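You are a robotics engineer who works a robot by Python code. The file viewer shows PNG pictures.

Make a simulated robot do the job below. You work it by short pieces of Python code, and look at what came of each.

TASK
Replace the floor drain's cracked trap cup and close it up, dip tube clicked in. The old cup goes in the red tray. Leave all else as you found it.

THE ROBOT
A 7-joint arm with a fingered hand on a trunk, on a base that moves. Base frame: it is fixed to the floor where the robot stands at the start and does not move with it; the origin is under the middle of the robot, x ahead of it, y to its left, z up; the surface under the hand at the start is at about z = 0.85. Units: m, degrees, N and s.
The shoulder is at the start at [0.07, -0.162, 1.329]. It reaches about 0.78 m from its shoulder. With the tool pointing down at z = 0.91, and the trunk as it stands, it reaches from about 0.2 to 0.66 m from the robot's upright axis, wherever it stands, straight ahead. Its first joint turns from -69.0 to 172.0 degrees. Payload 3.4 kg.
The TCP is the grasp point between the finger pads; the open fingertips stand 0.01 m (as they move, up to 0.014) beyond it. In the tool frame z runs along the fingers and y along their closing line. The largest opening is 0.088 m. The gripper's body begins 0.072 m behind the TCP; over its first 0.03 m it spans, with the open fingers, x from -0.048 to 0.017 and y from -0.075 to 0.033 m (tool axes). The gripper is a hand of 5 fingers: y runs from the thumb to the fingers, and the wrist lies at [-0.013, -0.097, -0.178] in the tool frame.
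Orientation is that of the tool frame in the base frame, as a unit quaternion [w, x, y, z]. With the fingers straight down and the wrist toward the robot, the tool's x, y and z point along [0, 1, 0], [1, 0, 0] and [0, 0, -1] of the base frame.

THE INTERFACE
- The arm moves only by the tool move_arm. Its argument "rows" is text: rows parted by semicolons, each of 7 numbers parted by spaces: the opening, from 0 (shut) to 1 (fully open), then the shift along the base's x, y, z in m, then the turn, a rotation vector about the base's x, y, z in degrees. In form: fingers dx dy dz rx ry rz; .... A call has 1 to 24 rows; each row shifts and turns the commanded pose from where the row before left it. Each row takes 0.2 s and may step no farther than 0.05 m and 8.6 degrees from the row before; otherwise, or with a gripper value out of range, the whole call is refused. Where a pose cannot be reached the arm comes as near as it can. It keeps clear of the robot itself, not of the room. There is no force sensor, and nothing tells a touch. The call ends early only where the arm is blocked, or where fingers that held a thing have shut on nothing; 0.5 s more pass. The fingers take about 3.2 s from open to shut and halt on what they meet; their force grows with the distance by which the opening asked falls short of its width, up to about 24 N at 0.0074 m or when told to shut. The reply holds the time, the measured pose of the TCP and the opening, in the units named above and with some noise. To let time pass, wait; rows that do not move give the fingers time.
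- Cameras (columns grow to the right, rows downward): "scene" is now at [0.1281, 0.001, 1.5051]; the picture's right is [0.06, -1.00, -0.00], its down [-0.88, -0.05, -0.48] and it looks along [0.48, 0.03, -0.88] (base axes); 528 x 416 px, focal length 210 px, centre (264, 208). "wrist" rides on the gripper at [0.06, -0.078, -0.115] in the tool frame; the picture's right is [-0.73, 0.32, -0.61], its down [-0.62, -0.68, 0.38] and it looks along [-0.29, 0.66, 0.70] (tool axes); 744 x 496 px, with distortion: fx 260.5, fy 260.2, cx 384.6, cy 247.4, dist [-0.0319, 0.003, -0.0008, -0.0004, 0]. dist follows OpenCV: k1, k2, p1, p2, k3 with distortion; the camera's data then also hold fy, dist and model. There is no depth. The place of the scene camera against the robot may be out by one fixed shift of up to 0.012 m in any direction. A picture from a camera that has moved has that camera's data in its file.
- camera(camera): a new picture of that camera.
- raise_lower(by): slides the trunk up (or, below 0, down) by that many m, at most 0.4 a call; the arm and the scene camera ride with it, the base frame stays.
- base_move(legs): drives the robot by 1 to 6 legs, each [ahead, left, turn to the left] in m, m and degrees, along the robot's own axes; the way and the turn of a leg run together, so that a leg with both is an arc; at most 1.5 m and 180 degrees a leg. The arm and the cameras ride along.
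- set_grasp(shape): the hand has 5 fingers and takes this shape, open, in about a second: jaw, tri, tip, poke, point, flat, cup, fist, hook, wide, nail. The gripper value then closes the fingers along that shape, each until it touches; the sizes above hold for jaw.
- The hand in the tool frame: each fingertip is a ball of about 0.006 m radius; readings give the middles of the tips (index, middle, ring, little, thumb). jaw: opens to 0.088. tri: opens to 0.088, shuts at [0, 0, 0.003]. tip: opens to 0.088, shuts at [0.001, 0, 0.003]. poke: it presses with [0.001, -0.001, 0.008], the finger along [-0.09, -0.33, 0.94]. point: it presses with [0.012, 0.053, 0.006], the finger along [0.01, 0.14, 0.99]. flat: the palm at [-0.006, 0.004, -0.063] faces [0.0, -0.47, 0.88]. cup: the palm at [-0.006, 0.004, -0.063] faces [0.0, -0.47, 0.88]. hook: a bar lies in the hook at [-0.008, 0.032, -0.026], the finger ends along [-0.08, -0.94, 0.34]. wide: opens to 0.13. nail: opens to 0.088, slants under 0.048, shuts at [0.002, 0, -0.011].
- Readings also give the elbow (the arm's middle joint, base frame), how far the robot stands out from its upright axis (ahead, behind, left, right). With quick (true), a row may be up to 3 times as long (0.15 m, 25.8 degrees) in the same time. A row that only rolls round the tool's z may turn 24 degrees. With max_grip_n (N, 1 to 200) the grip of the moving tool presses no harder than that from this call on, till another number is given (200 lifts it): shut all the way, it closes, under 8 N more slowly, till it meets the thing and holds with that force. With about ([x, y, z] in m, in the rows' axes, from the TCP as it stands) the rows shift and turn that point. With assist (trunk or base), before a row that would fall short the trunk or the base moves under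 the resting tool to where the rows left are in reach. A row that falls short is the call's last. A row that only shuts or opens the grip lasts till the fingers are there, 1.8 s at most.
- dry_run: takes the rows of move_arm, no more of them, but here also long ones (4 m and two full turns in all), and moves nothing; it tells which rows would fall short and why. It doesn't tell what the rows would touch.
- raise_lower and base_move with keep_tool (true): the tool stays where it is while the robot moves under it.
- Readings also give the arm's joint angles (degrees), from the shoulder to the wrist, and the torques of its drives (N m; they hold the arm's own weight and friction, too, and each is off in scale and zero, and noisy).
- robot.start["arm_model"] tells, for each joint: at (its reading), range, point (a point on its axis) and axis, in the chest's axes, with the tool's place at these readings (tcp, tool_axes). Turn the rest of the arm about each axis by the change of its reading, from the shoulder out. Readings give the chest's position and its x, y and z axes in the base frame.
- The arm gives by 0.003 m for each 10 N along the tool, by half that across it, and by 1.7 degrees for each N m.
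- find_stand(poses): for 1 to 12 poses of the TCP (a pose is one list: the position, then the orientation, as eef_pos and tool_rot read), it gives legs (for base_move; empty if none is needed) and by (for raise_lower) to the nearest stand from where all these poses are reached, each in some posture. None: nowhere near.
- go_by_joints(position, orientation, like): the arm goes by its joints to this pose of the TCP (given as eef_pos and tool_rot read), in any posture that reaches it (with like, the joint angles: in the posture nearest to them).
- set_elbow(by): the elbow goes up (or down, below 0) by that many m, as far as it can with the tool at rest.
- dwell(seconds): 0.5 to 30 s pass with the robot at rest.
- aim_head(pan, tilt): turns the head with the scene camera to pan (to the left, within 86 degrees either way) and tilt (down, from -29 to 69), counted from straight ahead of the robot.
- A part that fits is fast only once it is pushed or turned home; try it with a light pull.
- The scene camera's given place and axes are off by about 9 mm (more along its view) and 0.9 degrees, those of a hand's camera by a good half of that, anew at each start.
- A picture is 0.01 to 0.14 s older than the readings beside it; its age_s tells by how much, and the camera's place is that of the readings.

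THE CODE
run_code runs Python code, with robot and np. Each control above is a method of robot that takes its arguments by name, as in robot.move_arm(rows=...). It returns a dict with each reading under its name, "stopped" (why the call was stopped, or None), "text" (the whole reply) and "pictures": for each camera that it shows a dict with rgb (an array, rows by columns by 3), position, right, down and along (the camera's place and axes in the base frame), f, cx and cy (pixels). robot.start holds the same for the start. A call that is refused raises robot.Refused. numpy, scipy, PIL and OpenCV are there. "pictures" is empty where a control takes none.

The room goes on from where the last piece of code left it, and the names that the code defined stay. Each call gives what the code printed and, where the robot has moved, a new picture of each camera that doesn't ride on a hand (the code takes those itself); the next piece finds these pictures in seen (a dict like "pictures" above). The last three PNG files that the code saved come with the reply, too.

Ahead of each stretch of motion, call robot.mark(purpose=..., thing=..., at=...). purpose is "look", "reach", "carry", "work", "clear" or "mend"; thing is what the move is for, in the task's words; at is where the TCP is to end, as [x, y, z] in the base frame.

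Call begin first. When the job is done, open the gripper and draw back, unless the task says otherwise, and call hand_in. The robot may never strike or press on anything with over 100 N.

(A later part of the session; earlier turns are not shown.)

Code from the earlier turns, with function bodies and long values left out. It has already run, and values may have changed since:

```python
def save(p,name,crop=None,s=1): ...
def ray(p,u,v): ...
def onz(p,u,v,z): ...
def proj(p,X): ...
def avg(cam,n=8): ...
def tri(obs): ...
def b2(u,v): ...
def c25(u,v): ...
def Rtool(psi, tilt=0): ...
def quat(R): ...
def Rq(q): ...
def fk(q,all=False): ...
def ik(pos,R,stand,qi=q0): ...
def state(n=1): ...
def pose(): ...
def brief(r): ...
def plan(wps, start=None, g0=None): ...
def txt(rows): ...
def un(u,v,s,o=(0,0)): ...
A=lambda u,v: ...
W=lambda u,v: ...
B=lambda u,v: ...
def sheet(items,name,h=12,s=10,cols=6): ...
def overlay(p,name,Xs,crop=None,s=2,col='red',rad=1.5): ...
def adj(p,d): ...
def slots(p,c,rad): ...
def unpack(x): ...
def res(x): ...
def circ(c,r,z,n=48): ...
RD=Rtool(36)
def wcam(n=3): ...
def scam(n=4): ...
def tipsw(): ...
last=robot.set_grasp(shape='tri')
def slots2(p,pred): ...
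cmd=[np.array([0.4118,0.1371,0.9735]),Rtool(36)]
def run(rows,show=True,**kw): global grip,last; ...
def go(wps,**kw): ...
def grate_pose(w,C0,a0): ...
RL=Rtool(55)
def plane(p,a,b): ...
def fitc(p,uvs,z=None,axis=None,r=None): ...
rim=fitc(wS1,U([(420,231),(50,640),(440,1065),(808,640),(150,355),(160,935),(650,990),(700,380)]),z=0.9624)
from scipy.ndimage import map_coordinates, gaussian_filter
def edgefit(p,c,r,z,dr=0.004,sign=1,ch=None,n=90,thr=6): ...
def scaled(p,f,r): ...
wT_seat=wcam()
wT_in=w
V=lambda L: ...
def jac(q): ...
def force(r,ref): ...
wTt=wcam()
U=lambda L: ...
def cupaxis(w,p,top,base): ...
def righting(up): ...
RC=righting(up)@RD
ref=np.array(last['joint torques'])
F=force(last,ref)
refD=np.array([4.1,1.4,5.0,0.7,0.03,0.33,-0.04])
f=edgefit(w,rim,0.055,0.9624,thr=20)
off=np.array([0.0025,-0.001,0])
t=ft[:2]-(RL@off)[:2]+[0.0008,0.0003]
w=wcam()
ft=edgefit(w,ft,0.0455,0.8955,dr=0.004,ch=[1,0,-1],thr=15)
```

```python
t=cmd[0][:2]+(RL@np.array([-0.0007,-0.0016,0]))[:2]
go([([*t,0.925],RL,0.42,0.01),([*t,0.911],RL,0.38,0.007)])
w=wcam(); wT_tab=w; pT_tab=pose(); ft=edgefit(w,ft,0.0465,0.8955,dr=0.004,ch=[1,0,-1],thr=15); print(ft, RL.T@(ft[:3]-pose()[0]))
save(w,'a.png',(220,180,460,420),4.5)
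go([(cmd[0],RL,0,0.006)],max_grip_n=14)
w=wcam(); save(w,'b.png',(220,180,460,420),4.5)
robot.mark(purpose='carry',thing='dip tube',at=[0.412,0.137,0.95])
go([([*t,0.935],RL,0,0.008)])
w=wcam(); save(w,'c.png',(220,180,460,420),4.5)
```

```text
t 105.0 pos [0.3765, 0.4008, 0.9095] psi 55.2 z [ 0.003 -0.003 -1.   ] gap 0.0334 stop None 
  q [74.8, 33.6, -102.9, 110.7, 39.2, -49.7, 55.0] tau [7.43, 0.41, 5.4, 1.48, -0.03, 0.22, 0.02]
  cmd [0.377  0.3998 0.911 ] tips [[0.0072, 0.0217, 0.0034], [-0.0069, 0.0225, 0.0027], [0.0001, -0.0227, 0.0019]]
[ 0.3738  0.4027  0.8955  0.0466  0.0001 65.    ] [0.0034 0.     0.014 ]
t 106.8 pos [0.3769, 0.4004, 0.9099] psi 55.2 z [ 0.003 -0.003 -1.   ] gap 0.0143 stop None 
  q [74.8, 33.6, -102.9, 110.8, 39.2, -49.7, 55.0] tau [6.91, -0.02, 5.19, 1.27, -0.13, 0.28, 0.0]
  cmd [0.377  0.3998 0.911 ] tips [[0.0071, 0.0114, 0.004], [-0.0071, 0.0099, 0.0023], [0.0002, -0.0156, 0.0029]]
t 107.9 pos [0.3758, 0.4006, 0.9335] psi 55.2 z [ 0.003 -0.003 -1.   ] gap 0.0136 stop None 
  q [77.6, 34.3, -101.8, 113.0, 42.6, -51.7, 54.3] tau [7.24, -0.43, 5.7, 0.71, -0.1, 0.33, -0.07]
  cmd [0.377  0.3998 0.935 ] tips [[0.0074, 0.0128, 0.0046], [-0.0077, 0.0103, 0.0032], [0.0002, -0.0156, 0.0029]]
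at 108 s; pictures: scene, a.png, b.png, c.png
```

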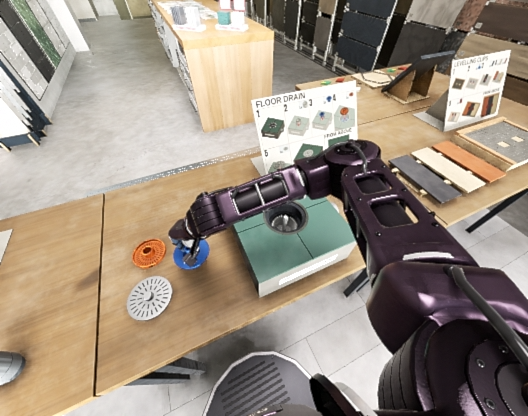

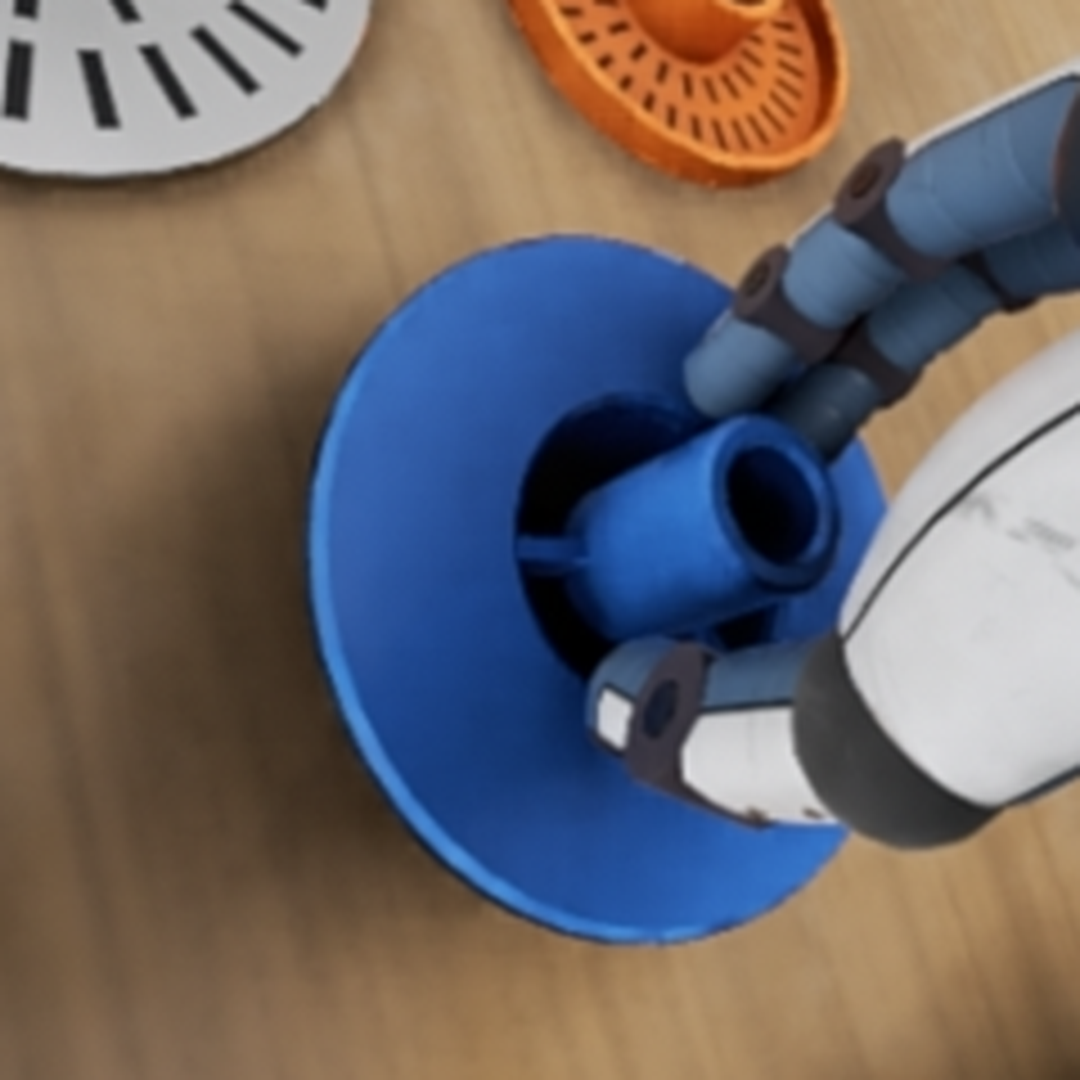

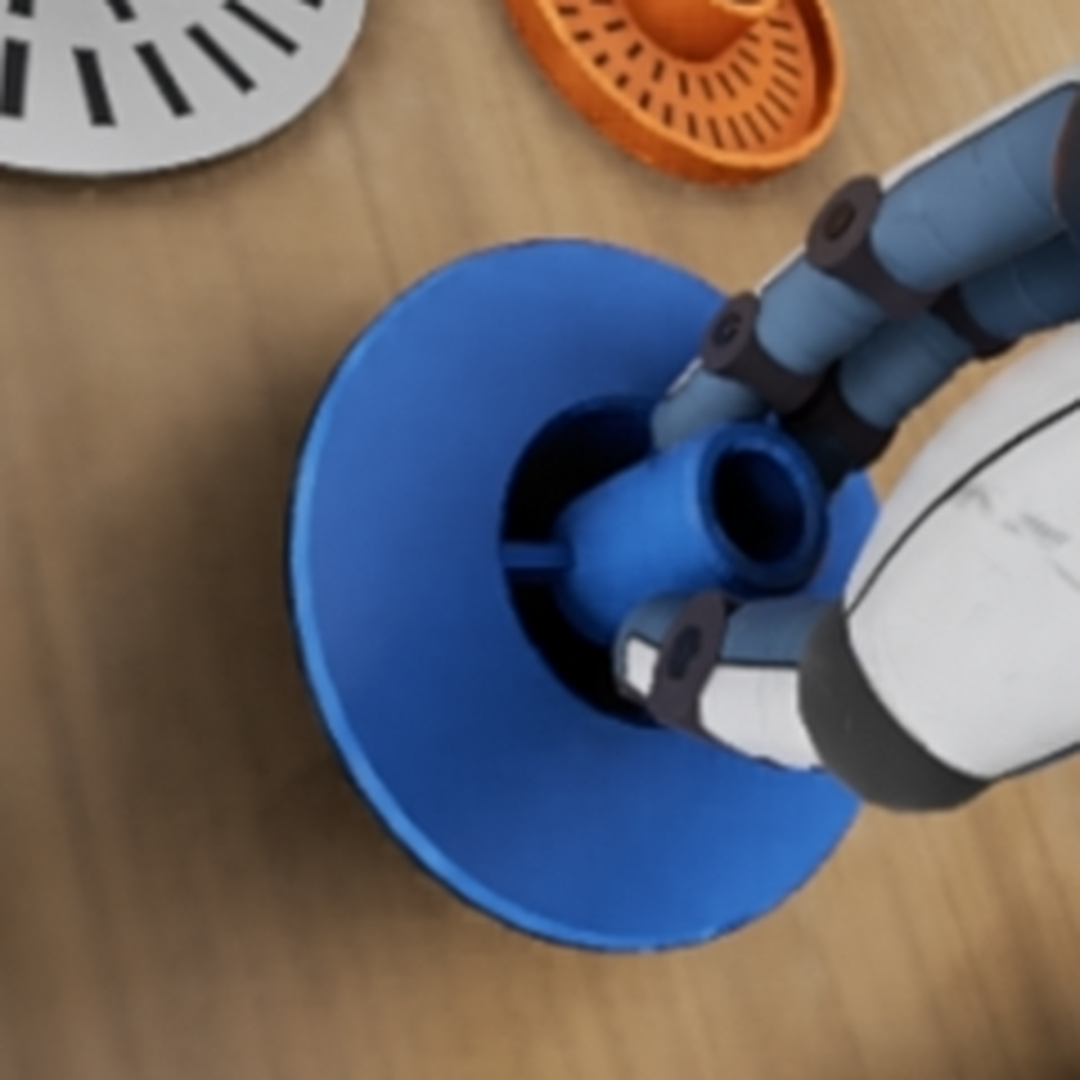

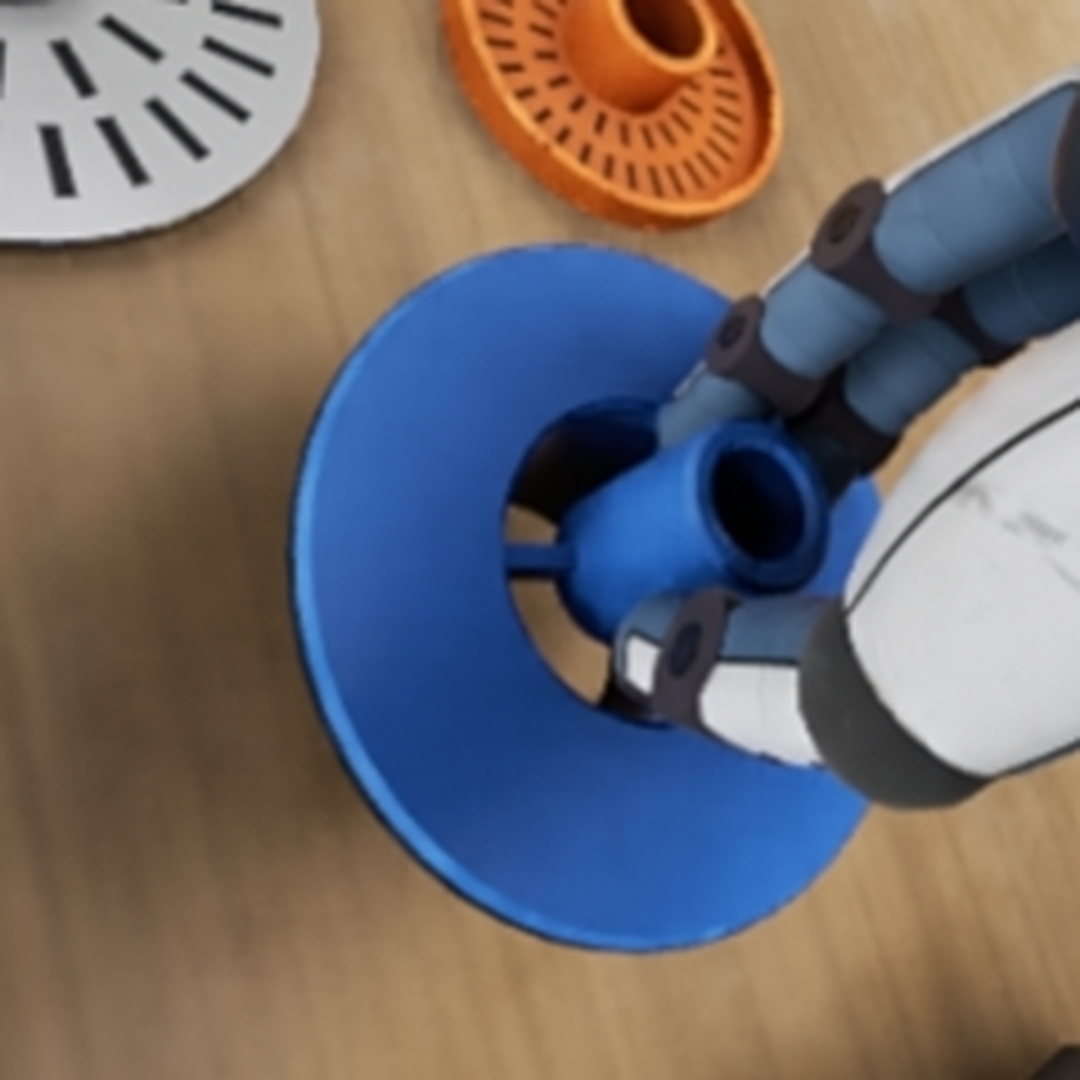

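```python
U=lambda L:[un(u,v,4.5,(220,180)) for u,v in L]
p,R=pose(); ft=edgefit(w,ft,0.0465,p[2]-0.0145,dr=0.004,ch=[1,0,-1],thr=15); o1=R.T@(ft[:3]-p); print(ft,o1)
o2=R.T@(onz(w,*U([(763,507)])[0],p[2]+0.0103)-p); print(o2)
print('tab', pT_tab[1].T@(onz(wT_tab,*U([(776,503)])[0],pT_tab[0][2]+0.0103)-pT_tab[0]))
t=np.array([0.4098,0.1376])-(RD@((o1+o2)/2))[:2]+[0.001,0.0006]; print(t)
go([([0.377,0.398,1.02],RL,0,0.025),([0.38,0.365,1.052],Rtool(52),0,0.025),([0.41,0.16,1.052],Rtool(38),0,0.035),([*t,1.04],RD,0,0.015),([*t,0.992],RD,0,0.012)])
w=wcam(); save(w,'a.png',(220,180,460,420),4.5); s=scam(); save(s,'b.png',(250,165,325,240),14)
p,R=pose()
f=edgefit(w,rim,0.0555,0.9624,thr=20,dr=0.003); print(f); print(edgefit(w,rim,0.0625,0.9624,thr=10,dr=0.003,ch=[-1,1,0],sign=1)); print(p+R@o1,p+R@o2)
```

```text
[ 0.3724  0.4001  0.919   0.0464  0.0002 54.    ] [ 0.0026 -0.0024  0.0145]
[ 0.0027 -0.0019 -0.0103]
tab [ 0.0028  0.0005 -0.0103]
[0.4141 0.1373]
t 111.9 pos [0.4129, 0.1359, 0.9902] psi 36.3 z [ 0.003  0.001 -1.   ] gap 0.0127 stop None 
  q [84.6, 81.2, -100.3, 124.1, 61.4, -44.2, 31.8] tau [3.5, 0.66, 5.43, 0.85, -0.06, 0.5, 0.02]
  cmd [0.4141 0.1373 0.992 ] tips [[0.0074, 0.0128, 0.0046], [-0.0077, 0.0096, 0.0032], [0.0008, -0.0162, 0.0017]]
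[ 0.4112  0.1375  0.9624  0.056   0.0001 53.    ]
[ 0.4112  0.1375  0.9624  0.0626  0.0001 15.    ]
[0.4095 0.1366 0.9757] [0.4097 0.1369 1.0005]
at 112 s; pictures: scene, a.png, b.png
```

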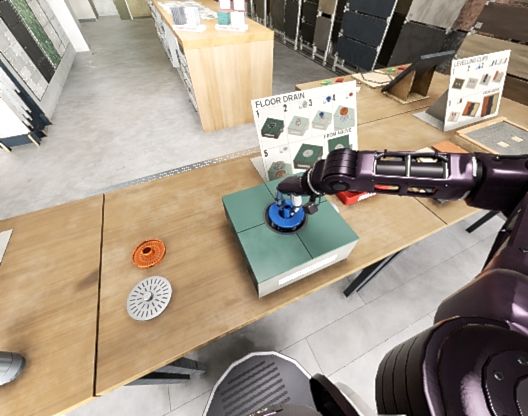

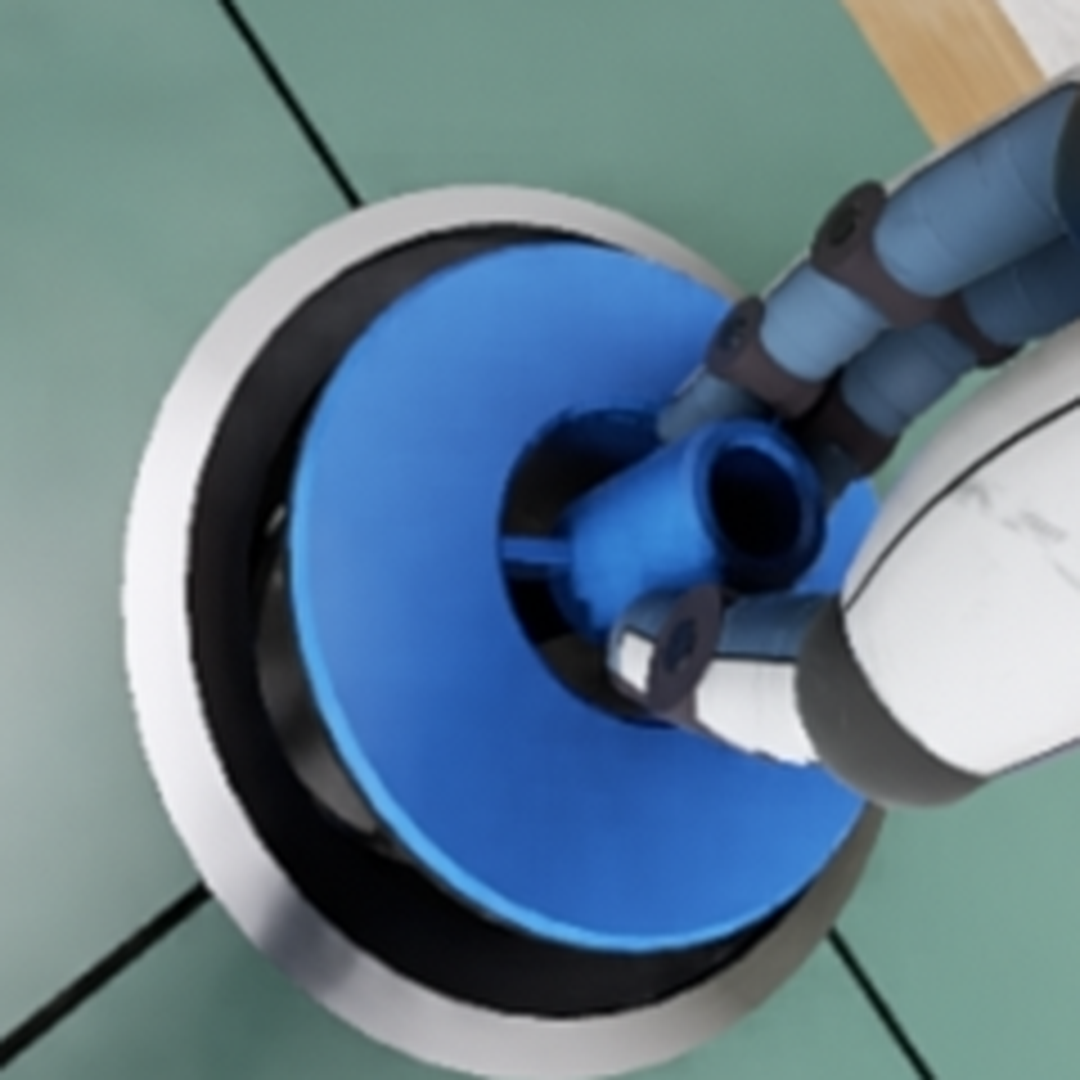

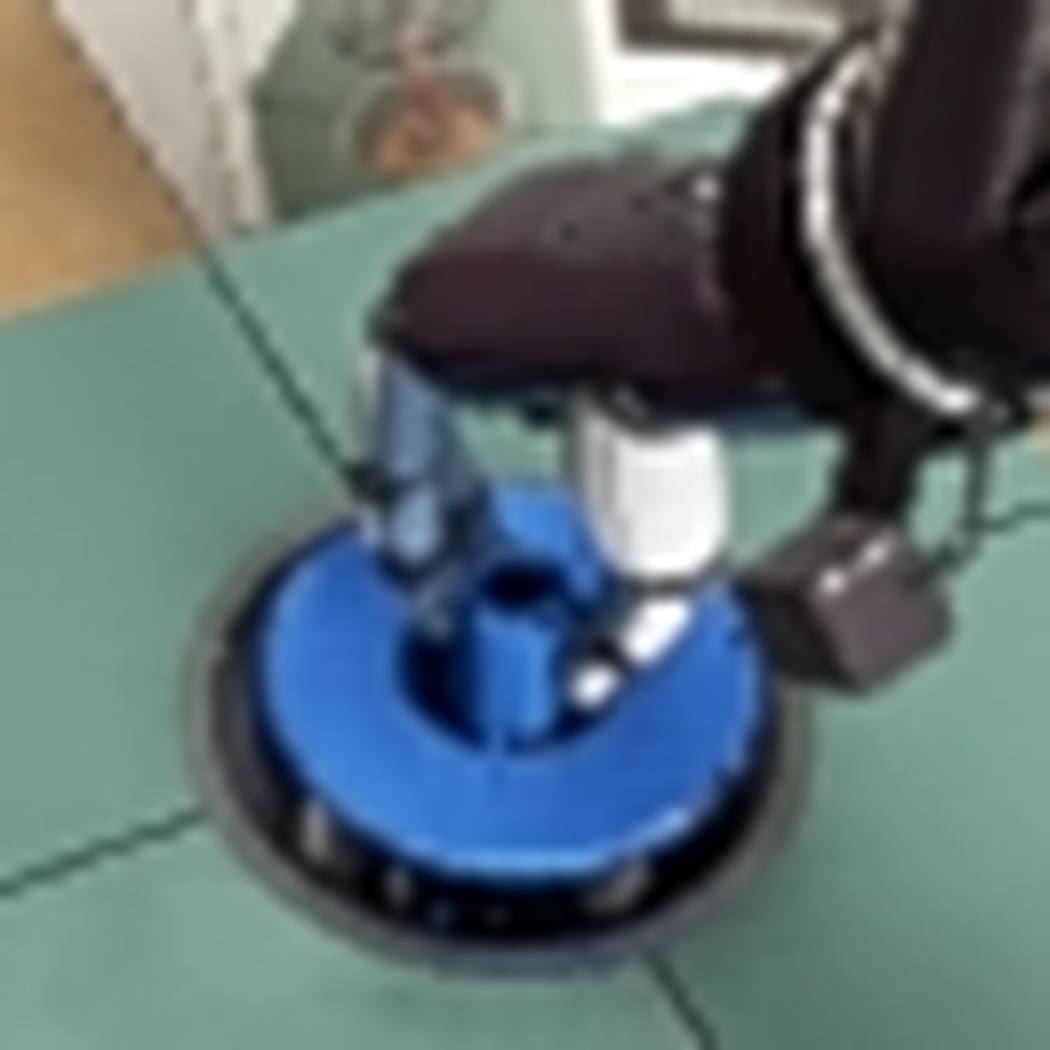

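```python
t=cmd[0][:2]+[0.0007,0.0006]
ref=np.array([3.8,0.9,5.2,0.75,0.0,0.42,0.0])
go([([*t,0.98],RD,0,0.004),([*t,0.968],RD,0,0.003)]); F=force(last,ref); print(F)
w=wcam(); save(w,'a.png',(220,180,460,420),4.5)
if F[2]<3:
    go([([*t,0.95],RD,0,0.0036)]); F=force(last,refD); print(F)
w=wcam(); save(w,'b.png',(220,180,460,420),4.5)
p,R=pose(); f=edgefit(w,rim,0.0555,0.9624,thr=20,dr=0.003); print(f,scaled(w,f,0.0555)); print(p+R@o1,p+R@o2)
```

```text
t 113.9 pos [0.4135, 0.1361, 0.9683] psi 36.3 z [ 0.002  0.004 -1.   ] gap 0.0127 stop None 
  q [81.2, 79.7, -101.5, 122.2, 56.8, -40.9, 34.2] tau [3.38, 0.48, 4.8, 0.57, 0.1, 0.41, 0.07]
  cmd [0.4148 0.1379 0.968 ] tips [[0.0074, 0.0128, 0.0046], [-0.0077, 0.0096, 0.0029], [-0.0005, -0.0157, 0.002]]
[-0.2706 -0.7516  1.7138]
t 115.3 pos [0.4132, 0.1365, 0.949] psi 36.3 z [ 0.002  0.004 -1.   ] gap 0.0127 stop None 
  q [78.4, 78.5, -102.2, 120.7, 53.2, -38.5, 36.4] tau [3.58, 0.97, 4.79, 0.88, 0.02, 0.44, 0.03]
  cmd [0.4148 0.1379 0.95  ] tips [[0.0074, 0.0128, 0.0046], [-0.0077, 0.0096, 0.0029], [-0.0007, -0.0161, 0.0019]]
[-0.7887 -1.2728  1.7603]
[ 0.4094  0.1377  0.9624  0.0554  0.0001 65.    ] [0.4095 0.1377 0.9623]
[0.4098 0.1372 0.9345] [0.41   0.1375 0.9593]
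at 115 s; pictures: scene, a.png, b.png
```

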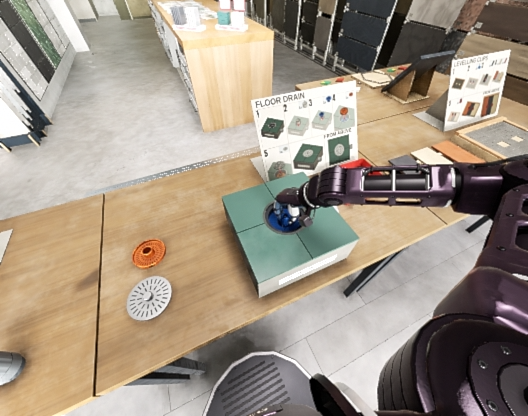

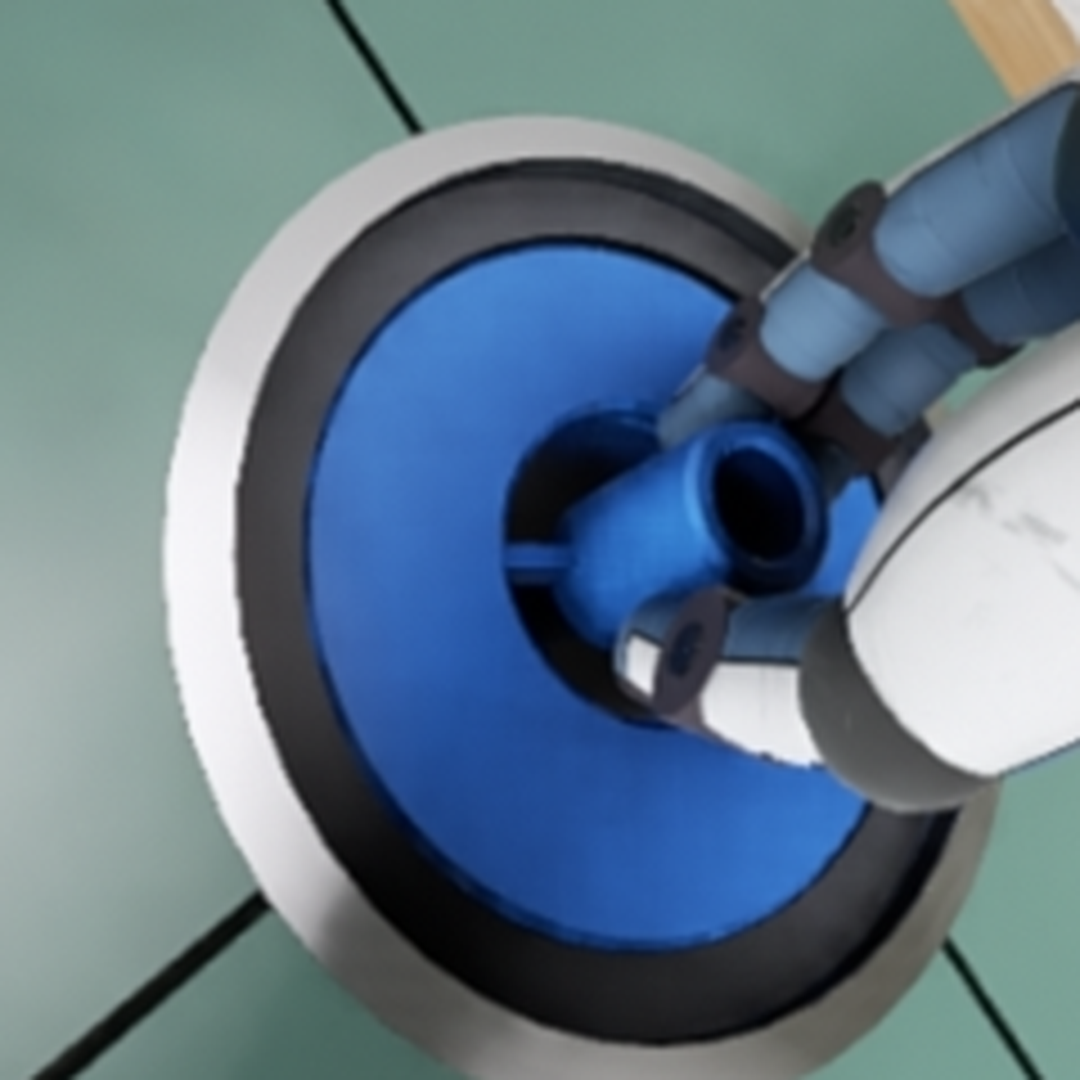

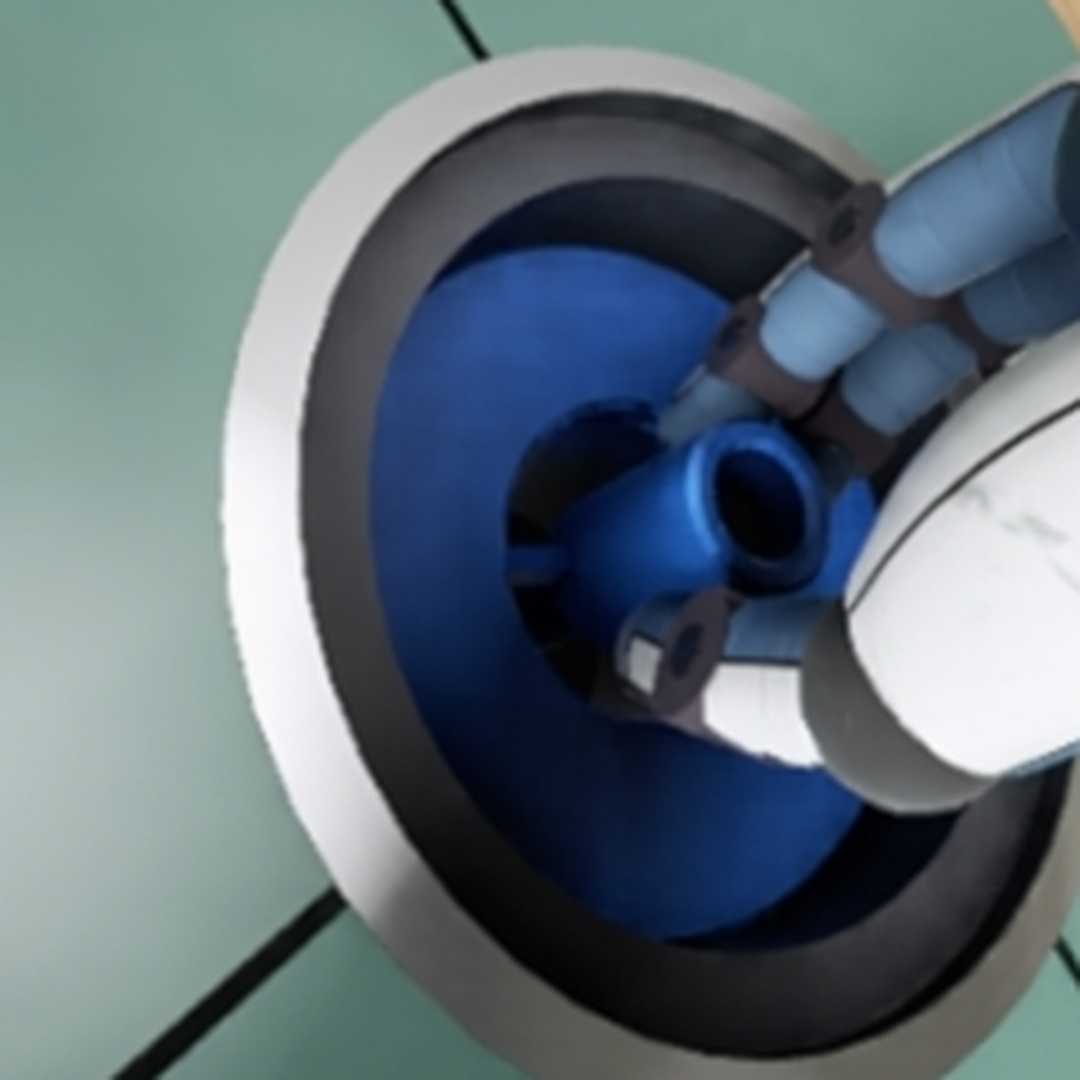

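```python
robot.mark(purpose='work',thing='dip tube',at=[float(t[0]),float(t[1]),0.942])
t=cmd[0][:2]+[-0.0003,0.0]
go([([*t,0.944],RD,0,0.002)],max_grip_n=200); print(force(last,refD))
w=wcam(); save(w,'a.png',(220,180,460,420),4.5); wP1=w
go([([*t,0.9395],RD,0,0.0015)]); print(force(last,refD))
w=wcam(); save(w,'b.png',(220,180,460,420),4.5); wP2=w
```

```text
t 116.6 pos [0.4148, 0.1358, 0.9438] psi 36.3 z [ 0.002  0.004 -1.   ] gap 0.0089 stop None 
  q [81.8, 78.1, -107.1, 120.4, 51.8, -37.0, 37.9] tau [3.15, 1.01, 4.28, 1.68, 0.37, 0.44, 0.1]
  cmd [0.4145 0.1379 0.944 ] tips [[0.0096, 0.0101, 0.0042], [-0.0067, 0.0084, 0.0031], [-0.0003, -0.0155, 0.0023]]
[ 2.0796 -1.4488  0.9646]
t 117.9 pos [0.4154, 0.136, 0.9401] psi 36.1 z [ 0.005  0.004 -1.   ] gap 0.0086 stop None 
  q [81.1, 77.8, -107.1, 119.9, 50.8, -36.4, 38.5] tau [2.56, 0.03, 3.03, 2.18, 0.62, 0.38, 0.13]
  cmd [0.4145 0.1379 0.9395] tips [[0.0084, 0.0117, 0.0044], [-0.0083, 0.0087, 0.0028], [-0.0011, -0.0141, 0.0028]]
[ 3.0971 -2.6156  3.5341]
at 118 s; pictures: scene, a.png, b.png
```

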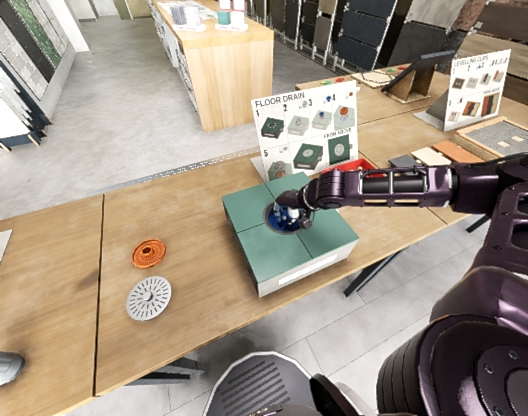

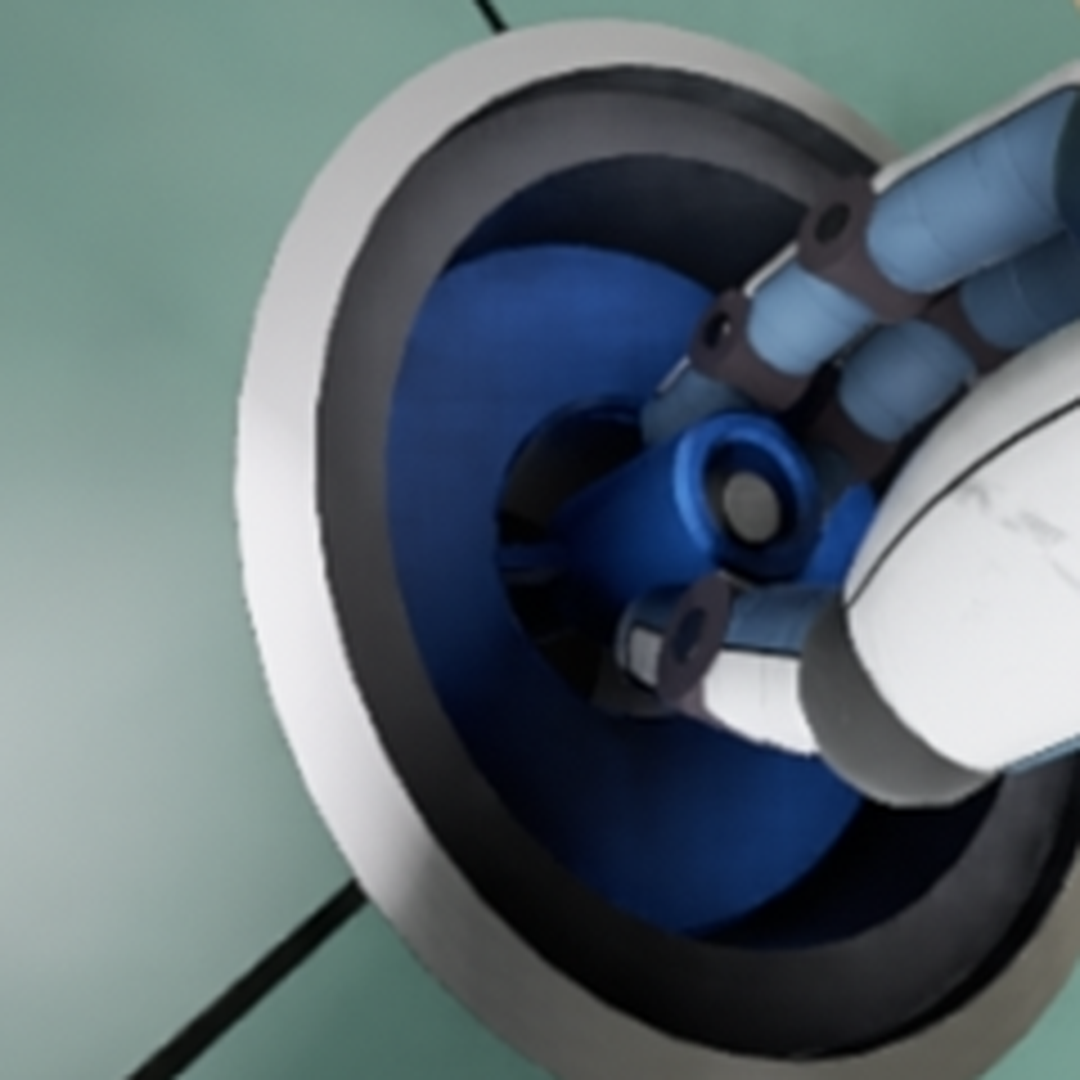

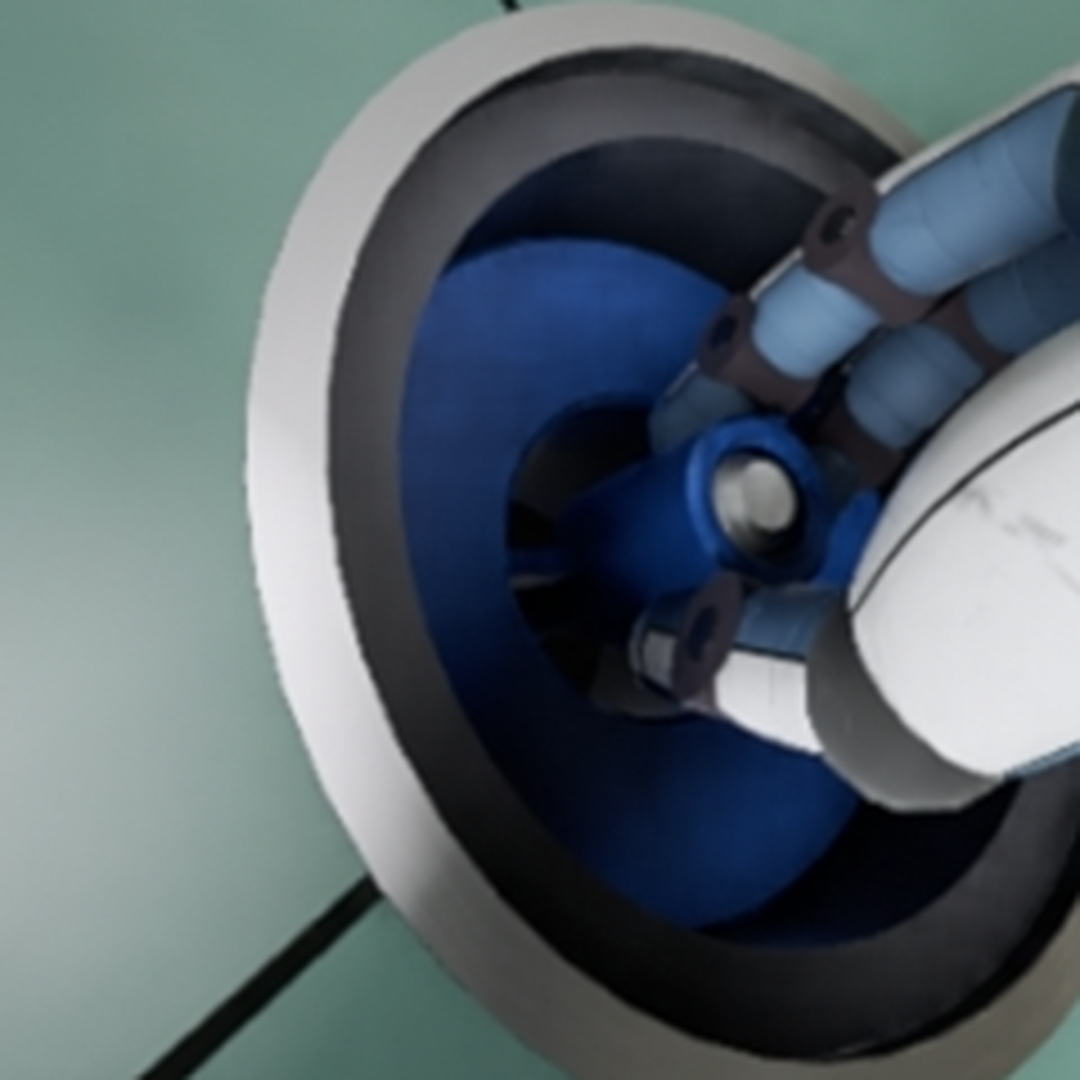

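```python
def normcam(w):
    f=edgefit(w,rim,0.0555,0.9624,thr=20,dr=0.004); c=scaled(w,f,0.0555)
    q=dict(w); q['position']=np.array(w['position'])-c+[0.41,0.1375,0.9624]; return q
AX=np.array([0.41,0.1375])
def edgepts(p,c,r,z,dr,ch,sign,thr,n=180):
    g=np.asarray(p['rgb'],float)@np.array(ch,float); out=[]
    for a in np.linspace(0,2*np.pi,n,endpoint=False):
        rr=np.linspace(r-dr,r+dr,61); Xs=np.c_[c[0]+rr*np.cos(a),c[1]+rr*np.sin(a),0*rr+z]; uv=proj(p,Xs)
        v=map_coordinates(g,[uv[:,1],uv[:,0]],order=1); d=sign*np.gradient(gaussian_filter(v,3))/np.linalg.norm(uv[1]-uv[0]); i=np.argmax(d)
        if d[i]>thr and 1<i<59: out.append([a,*uv[i]])
    return np.array(out)
def flange_z(w):
    q=normcam(w); e=edgepts(q,AX,0.0455,0.928,0.004,[0,0,1],-1,5); o=[]
    for lo,hi in [(55,80),(280,300)]:
        m=(np.degrees(e[:,0])>lo)&(np.degrees(e[:,0])<hi)
        o.append(np.median([np.linalg.norm(onz(q,u,v,0.928)[:2]-AX) for _,u,v in e[m]]) if m.any() else np.nan)
    s=edgefit(q,AX,0.0217,0.929,dr=0.003,ch=[0,0,1],thr=6)
    return np.array(o)*1000,np.mean(o)*1000,s
for n,ww in [('seat',wT_seat),('seat grip',wT_in),('P1',wP1),('P2',wP2)]:
    print(n,flange_z(ww))
mod=np.r_[circ(AX,0.0455,0.9274,90),circ(AX,0.0217,0.9292),circ(AX,0.011,0.9521,24),circ(AX,0.0046,0.9551,12)]
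def bright(p,g=0.6): q=dict(p); q['rgb']=255*(np.asarray(p['rgb'],float)/255)**g; return q
overlay(bright(normcam(wT_seat)),'a.png',mod,(290,220,430,400),6); overlay(bright(normcam(wP2)),'b.png',mod,(290,220,430,400),6)
```

```text
seat (array([45.7667, 47.1667]), np.float64(46.46666666644282), array([ 0.4107,  0.1377,  0.929 ,  0.0219,  0.0002, 41.    ]))
seat grip (array([45.9667, 45.9   ]), np.float64(45.93333333323562), array([ 0.4096,  0.1373,  0.929 ,  0.0207,  0.0003, 34.    ]))
P1 (array([47.0333, 47.7   ]), np.float64(47.36666666649944), array([ 0.4097,  0.14  ,  0.929 ,  0.0202,  0.0003, 42.    ]))
P2 (array([45.9667, 45.7667]), np.float64(45.866666666524715), array([ 0.4091,  0.139 ,  0.929 ,  0.0202,  0.0003, 34.    ]))
at 118 s; pictures: a.png, b.png
```

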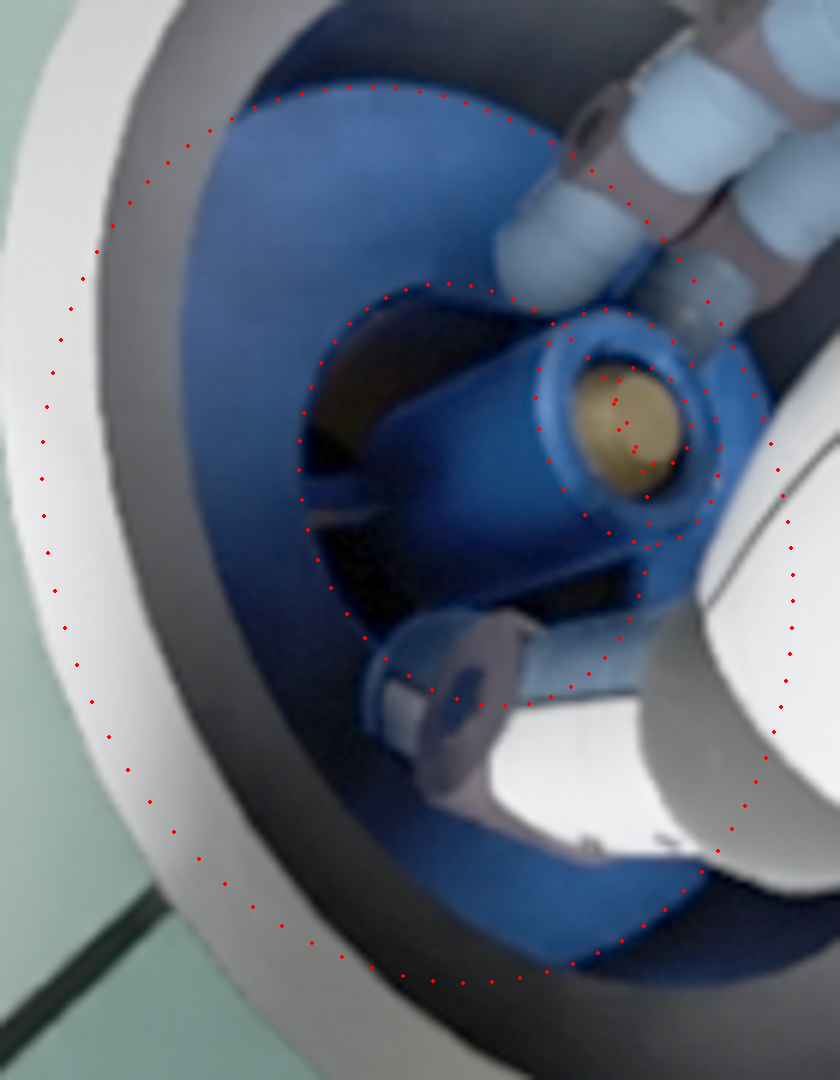

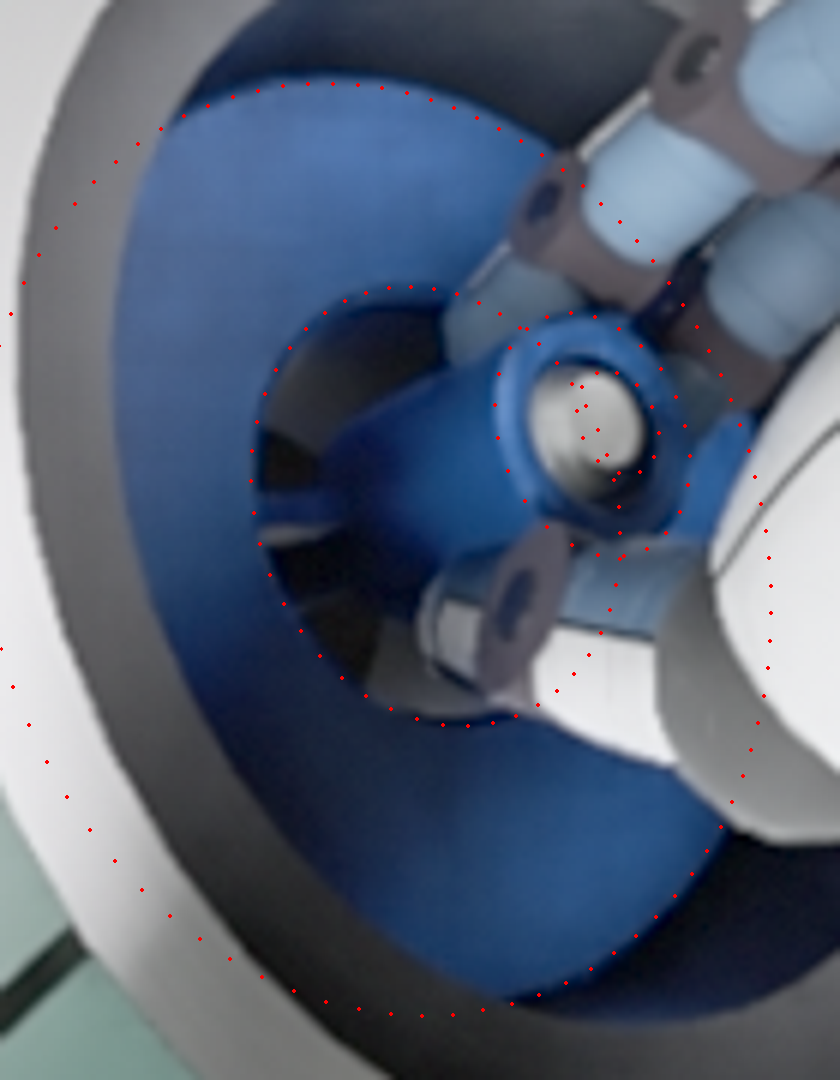

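```python
t=cmd[0][:2]+[0.0008,-0.0007]
go([([*t,0.9355],RD,0,0.001)]); F=force(last,refD); print(F)
w=wcam(); wP3=w; print(flange_z(w))
if F[2]<14:
    go([([*t,0.932],RD,0,0.0012)]); F=force(last,refD); print(F)
w=wcam(); wP4=w; print(flange_z(w)); overlay(bright(normcam(w)),'a.png',mod,(290,220,430,400),6)
```

```text
t 119.4 pos [0.4169, 0.1351, 0.9394] psi 36.1 z [ 0.004  0.003 -1.   ] gap 0.0083 stop None 
  q [80.9, 77.7, -107.1, 119.4, 50.8, -36.0, 38.3] tau [1.99, -0.74, 1.38, 2.81, 0.83, 0.28, 0.23]
  cmd [0.4153 0.1372 0.9355] tips [[0.0098, 0.0123, 0.004], [-0.0094, 0.0043, 0.0007], [0.0006, -0.0138, 0.0021]]
[ 4.1302 -3.7781  6.5231]
(array([46.0333, 45.6333]), np.float64(45.833333333192186), array([ 0.4098,  0.1387,  0.929 ,  0.0209,  0.0002, 47.    ]))
t 120.6 pos [0.4208, 0.1331, 0.9346] psi 36.0 z [ 0.007  0.001 -1.   ] gap 0.0075 stop None 
  q [80.3, 77.5, -107.1, 118.8, 49.9, -35.5, 38.7] tau [0.74, -2.23, 0.45, 5.53, 1.8, 0.72, 0.31]
  cmd [0.4153 0.1372 0.932 ] tips [[0.0046, 0.0105, 0.0039], [-0.0078, 0.0007, -0.0004], [-0.0056, -0.0086, -0.0001]]
[10.8436 -6.8076  5.1731]
(array([45.9   , 45.6333]), np.float64(45.7666666665672), array([ 0.4107,  0.1377,  0.929 ,  0.0218,  0.0002, 49.    ]))
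at 121 s; pictures: scene, a.png
```

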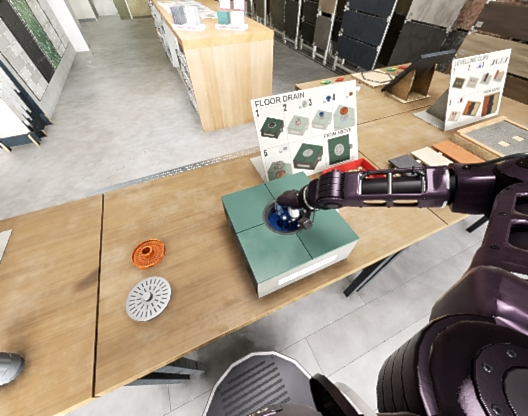

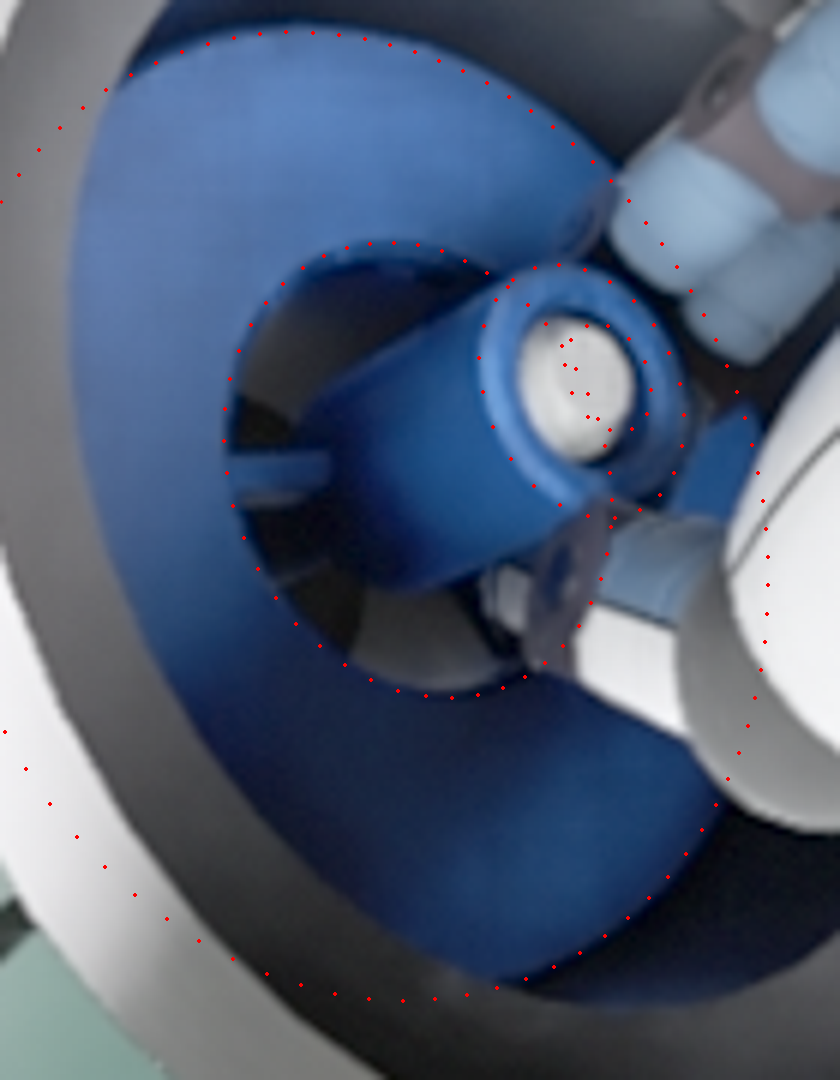

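```python
robot.mark(purpose='work',thing='dip tube',at=[0.4125,0.1375,0.937])
go([(cmd[0],RD,0.36,0.01)])
go([([0.4128,0.1377,0.941],RD,0.36,0.005),([0.4128,0.1377,0.941],RD,0.5,0.005)]); ref=np.array(last['joint torques']); print(force(last,refD))
w=wcam(); wP5=w; print(flange_z(w)); q=normcam(w); overlay(bright(q),'a.png',mod,(290,220,430,400),6)
print(RD.T@(np.r_[AX,0.9285]-(pose()[0]+q['position']-w['position'])))
```

```text
t 122.1 pos [0.4145, 0.1356, 0.9348] psi 36.0 z [ 0.007  0.005 -1.   ] gap 0.0335 stop None 
  q [80.1, 77.5, -107.0, 119.3, 49.5, -35.4, 39.4] tau [1.25, 0.51, 1.49, 0.92, 0.51, -0.16, -0.16]
  cmd [0.4153 0.1372 0.932 ] tips [[0.0071, 0.0268, 0.0029], [-0.0085, 0.0203, 0.0022], [0.0015, -0.0174, 0.0021]]
t 123.5 pos [0.4123, 0.1367, 0.9413] psi 36.1 z [ 0.003  0.001 -1.   ] gap 0.0434 stop None 
  q [80.8, 77.9, -106.7, 120.3, 50.8, -36.7, 38.6] tau [4.08, 1.25, 4.95, 0.88, -0.03, 0.47, -0.02]
  cmd [0.4128 0.1377 0.941 ] tips [[0.0072, 0.0284, 0.0032], [-0.0083, 0.0268, 0.0029], [-0.0008, -0.0279, 0.0019]]
[-0.7236 -0.893   0.7178]
(array([46.0333, 48.1667]), np.float64(47.09999999999806), array([ 0.411 ,  0.1377,  0.929 ,  0.0219,  0.0002, 44.    ]))
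[ 0.0025 -0.0016  0.0127]
at 124 s; pictures: scene, a.png
```

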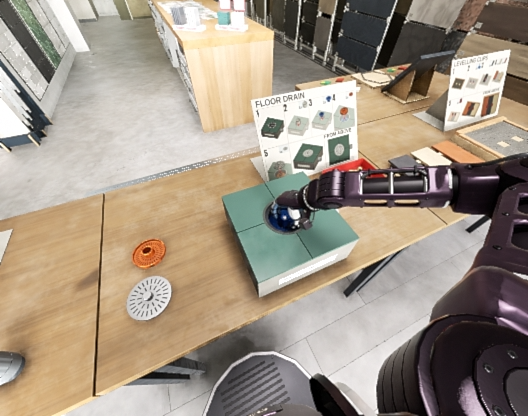

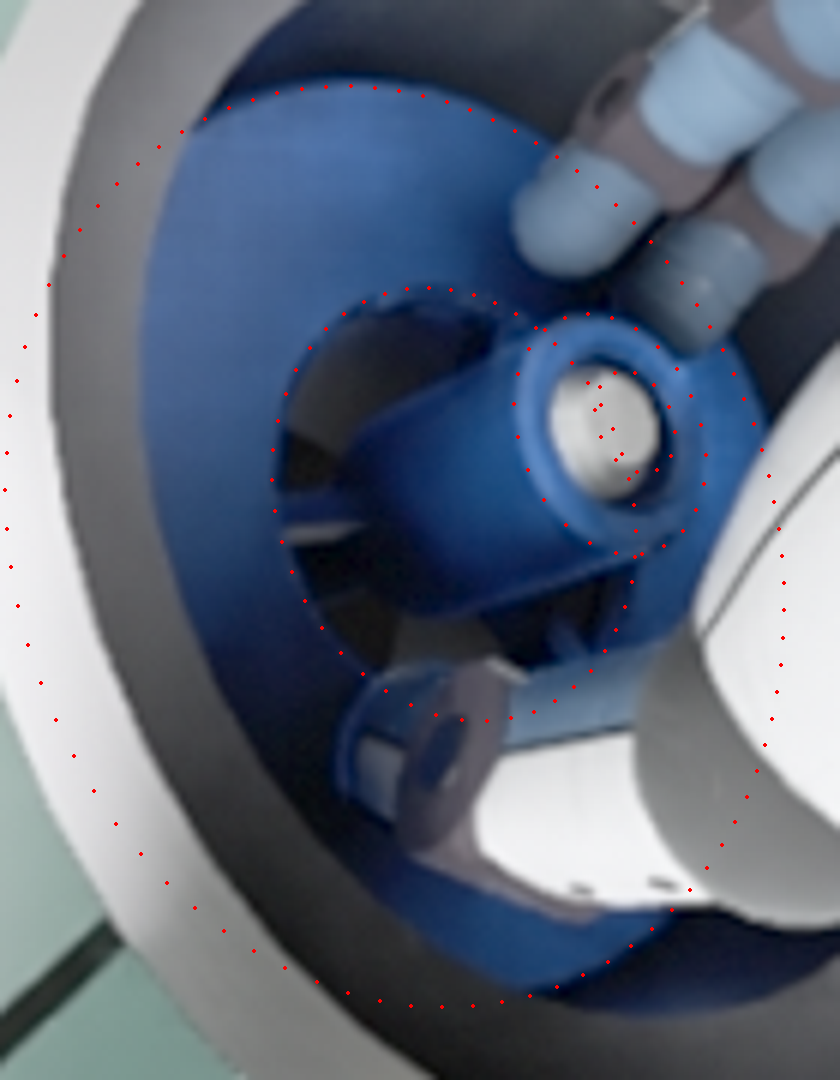

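```python
go([([0.4126,0.1378,0.931],RD,0.5,0.002)]); F=force(last,ref); print(F)
if F[2]<16:
    go([([0.4126,0.1378,0.9275],RD,0.5,0.0012)]); F=force(last,ref); print(F)
w=wcam(); wP6=w; print(flange_z(w)); q=normcam(w); overlay(bright(q),'a.png',mod,(290,220,430,400),6)
```

```text
t 125.1 pos [0.411, 0.1378, 0.9372] psi 36.3 z [ 0.007  0.005 -1.   ] gap 0.0441 stop None 
  q [79.7, 77.6, -106.7, 119.8, 49.3, -35.8, 39.5] tau [1.86, 1.06, 0.82, -0.99, 0.14, -0.34, -0.18]
  cmd [0.4126 0.1378 0.931 ] tips [[0.0072, 0.0284, 0.0032], [-0.0067, 0.0272, 0.0034], [0.0002, -0.0291, 0.002]]
[-2.1884 -0.1843 11.7725]
t 126.2 pos [0.4109, 0.1381, 0.9374] psi 36.1 z [ 0.005  0.002 -1.   ] gap 0.0445 stop None 
  q [79.7, 77.2, -106.6, 119.7, 49.4, -36.3, 39.7] tau [-0.73, -0.98, -2.09, -0.15, 0.42, -0.45, -0.1]
  cmd [0.4126 0.1378 0.9275] tips [[0.0072, 0.0284, 0.0032], [-0.0083, 0.027, 0.003], [-0.0012, -0.0282, 0.0031]]
[-2.6751 -3.8392 21.1153]
(array([45.9667, 48.5667]), np.float64(47.266666666606824), array([ 0.4098,  0.1373,  0.929 ,  0.0208,  0.0004, 33.    ]))
at 126 s; pictures: scene, a.png
```

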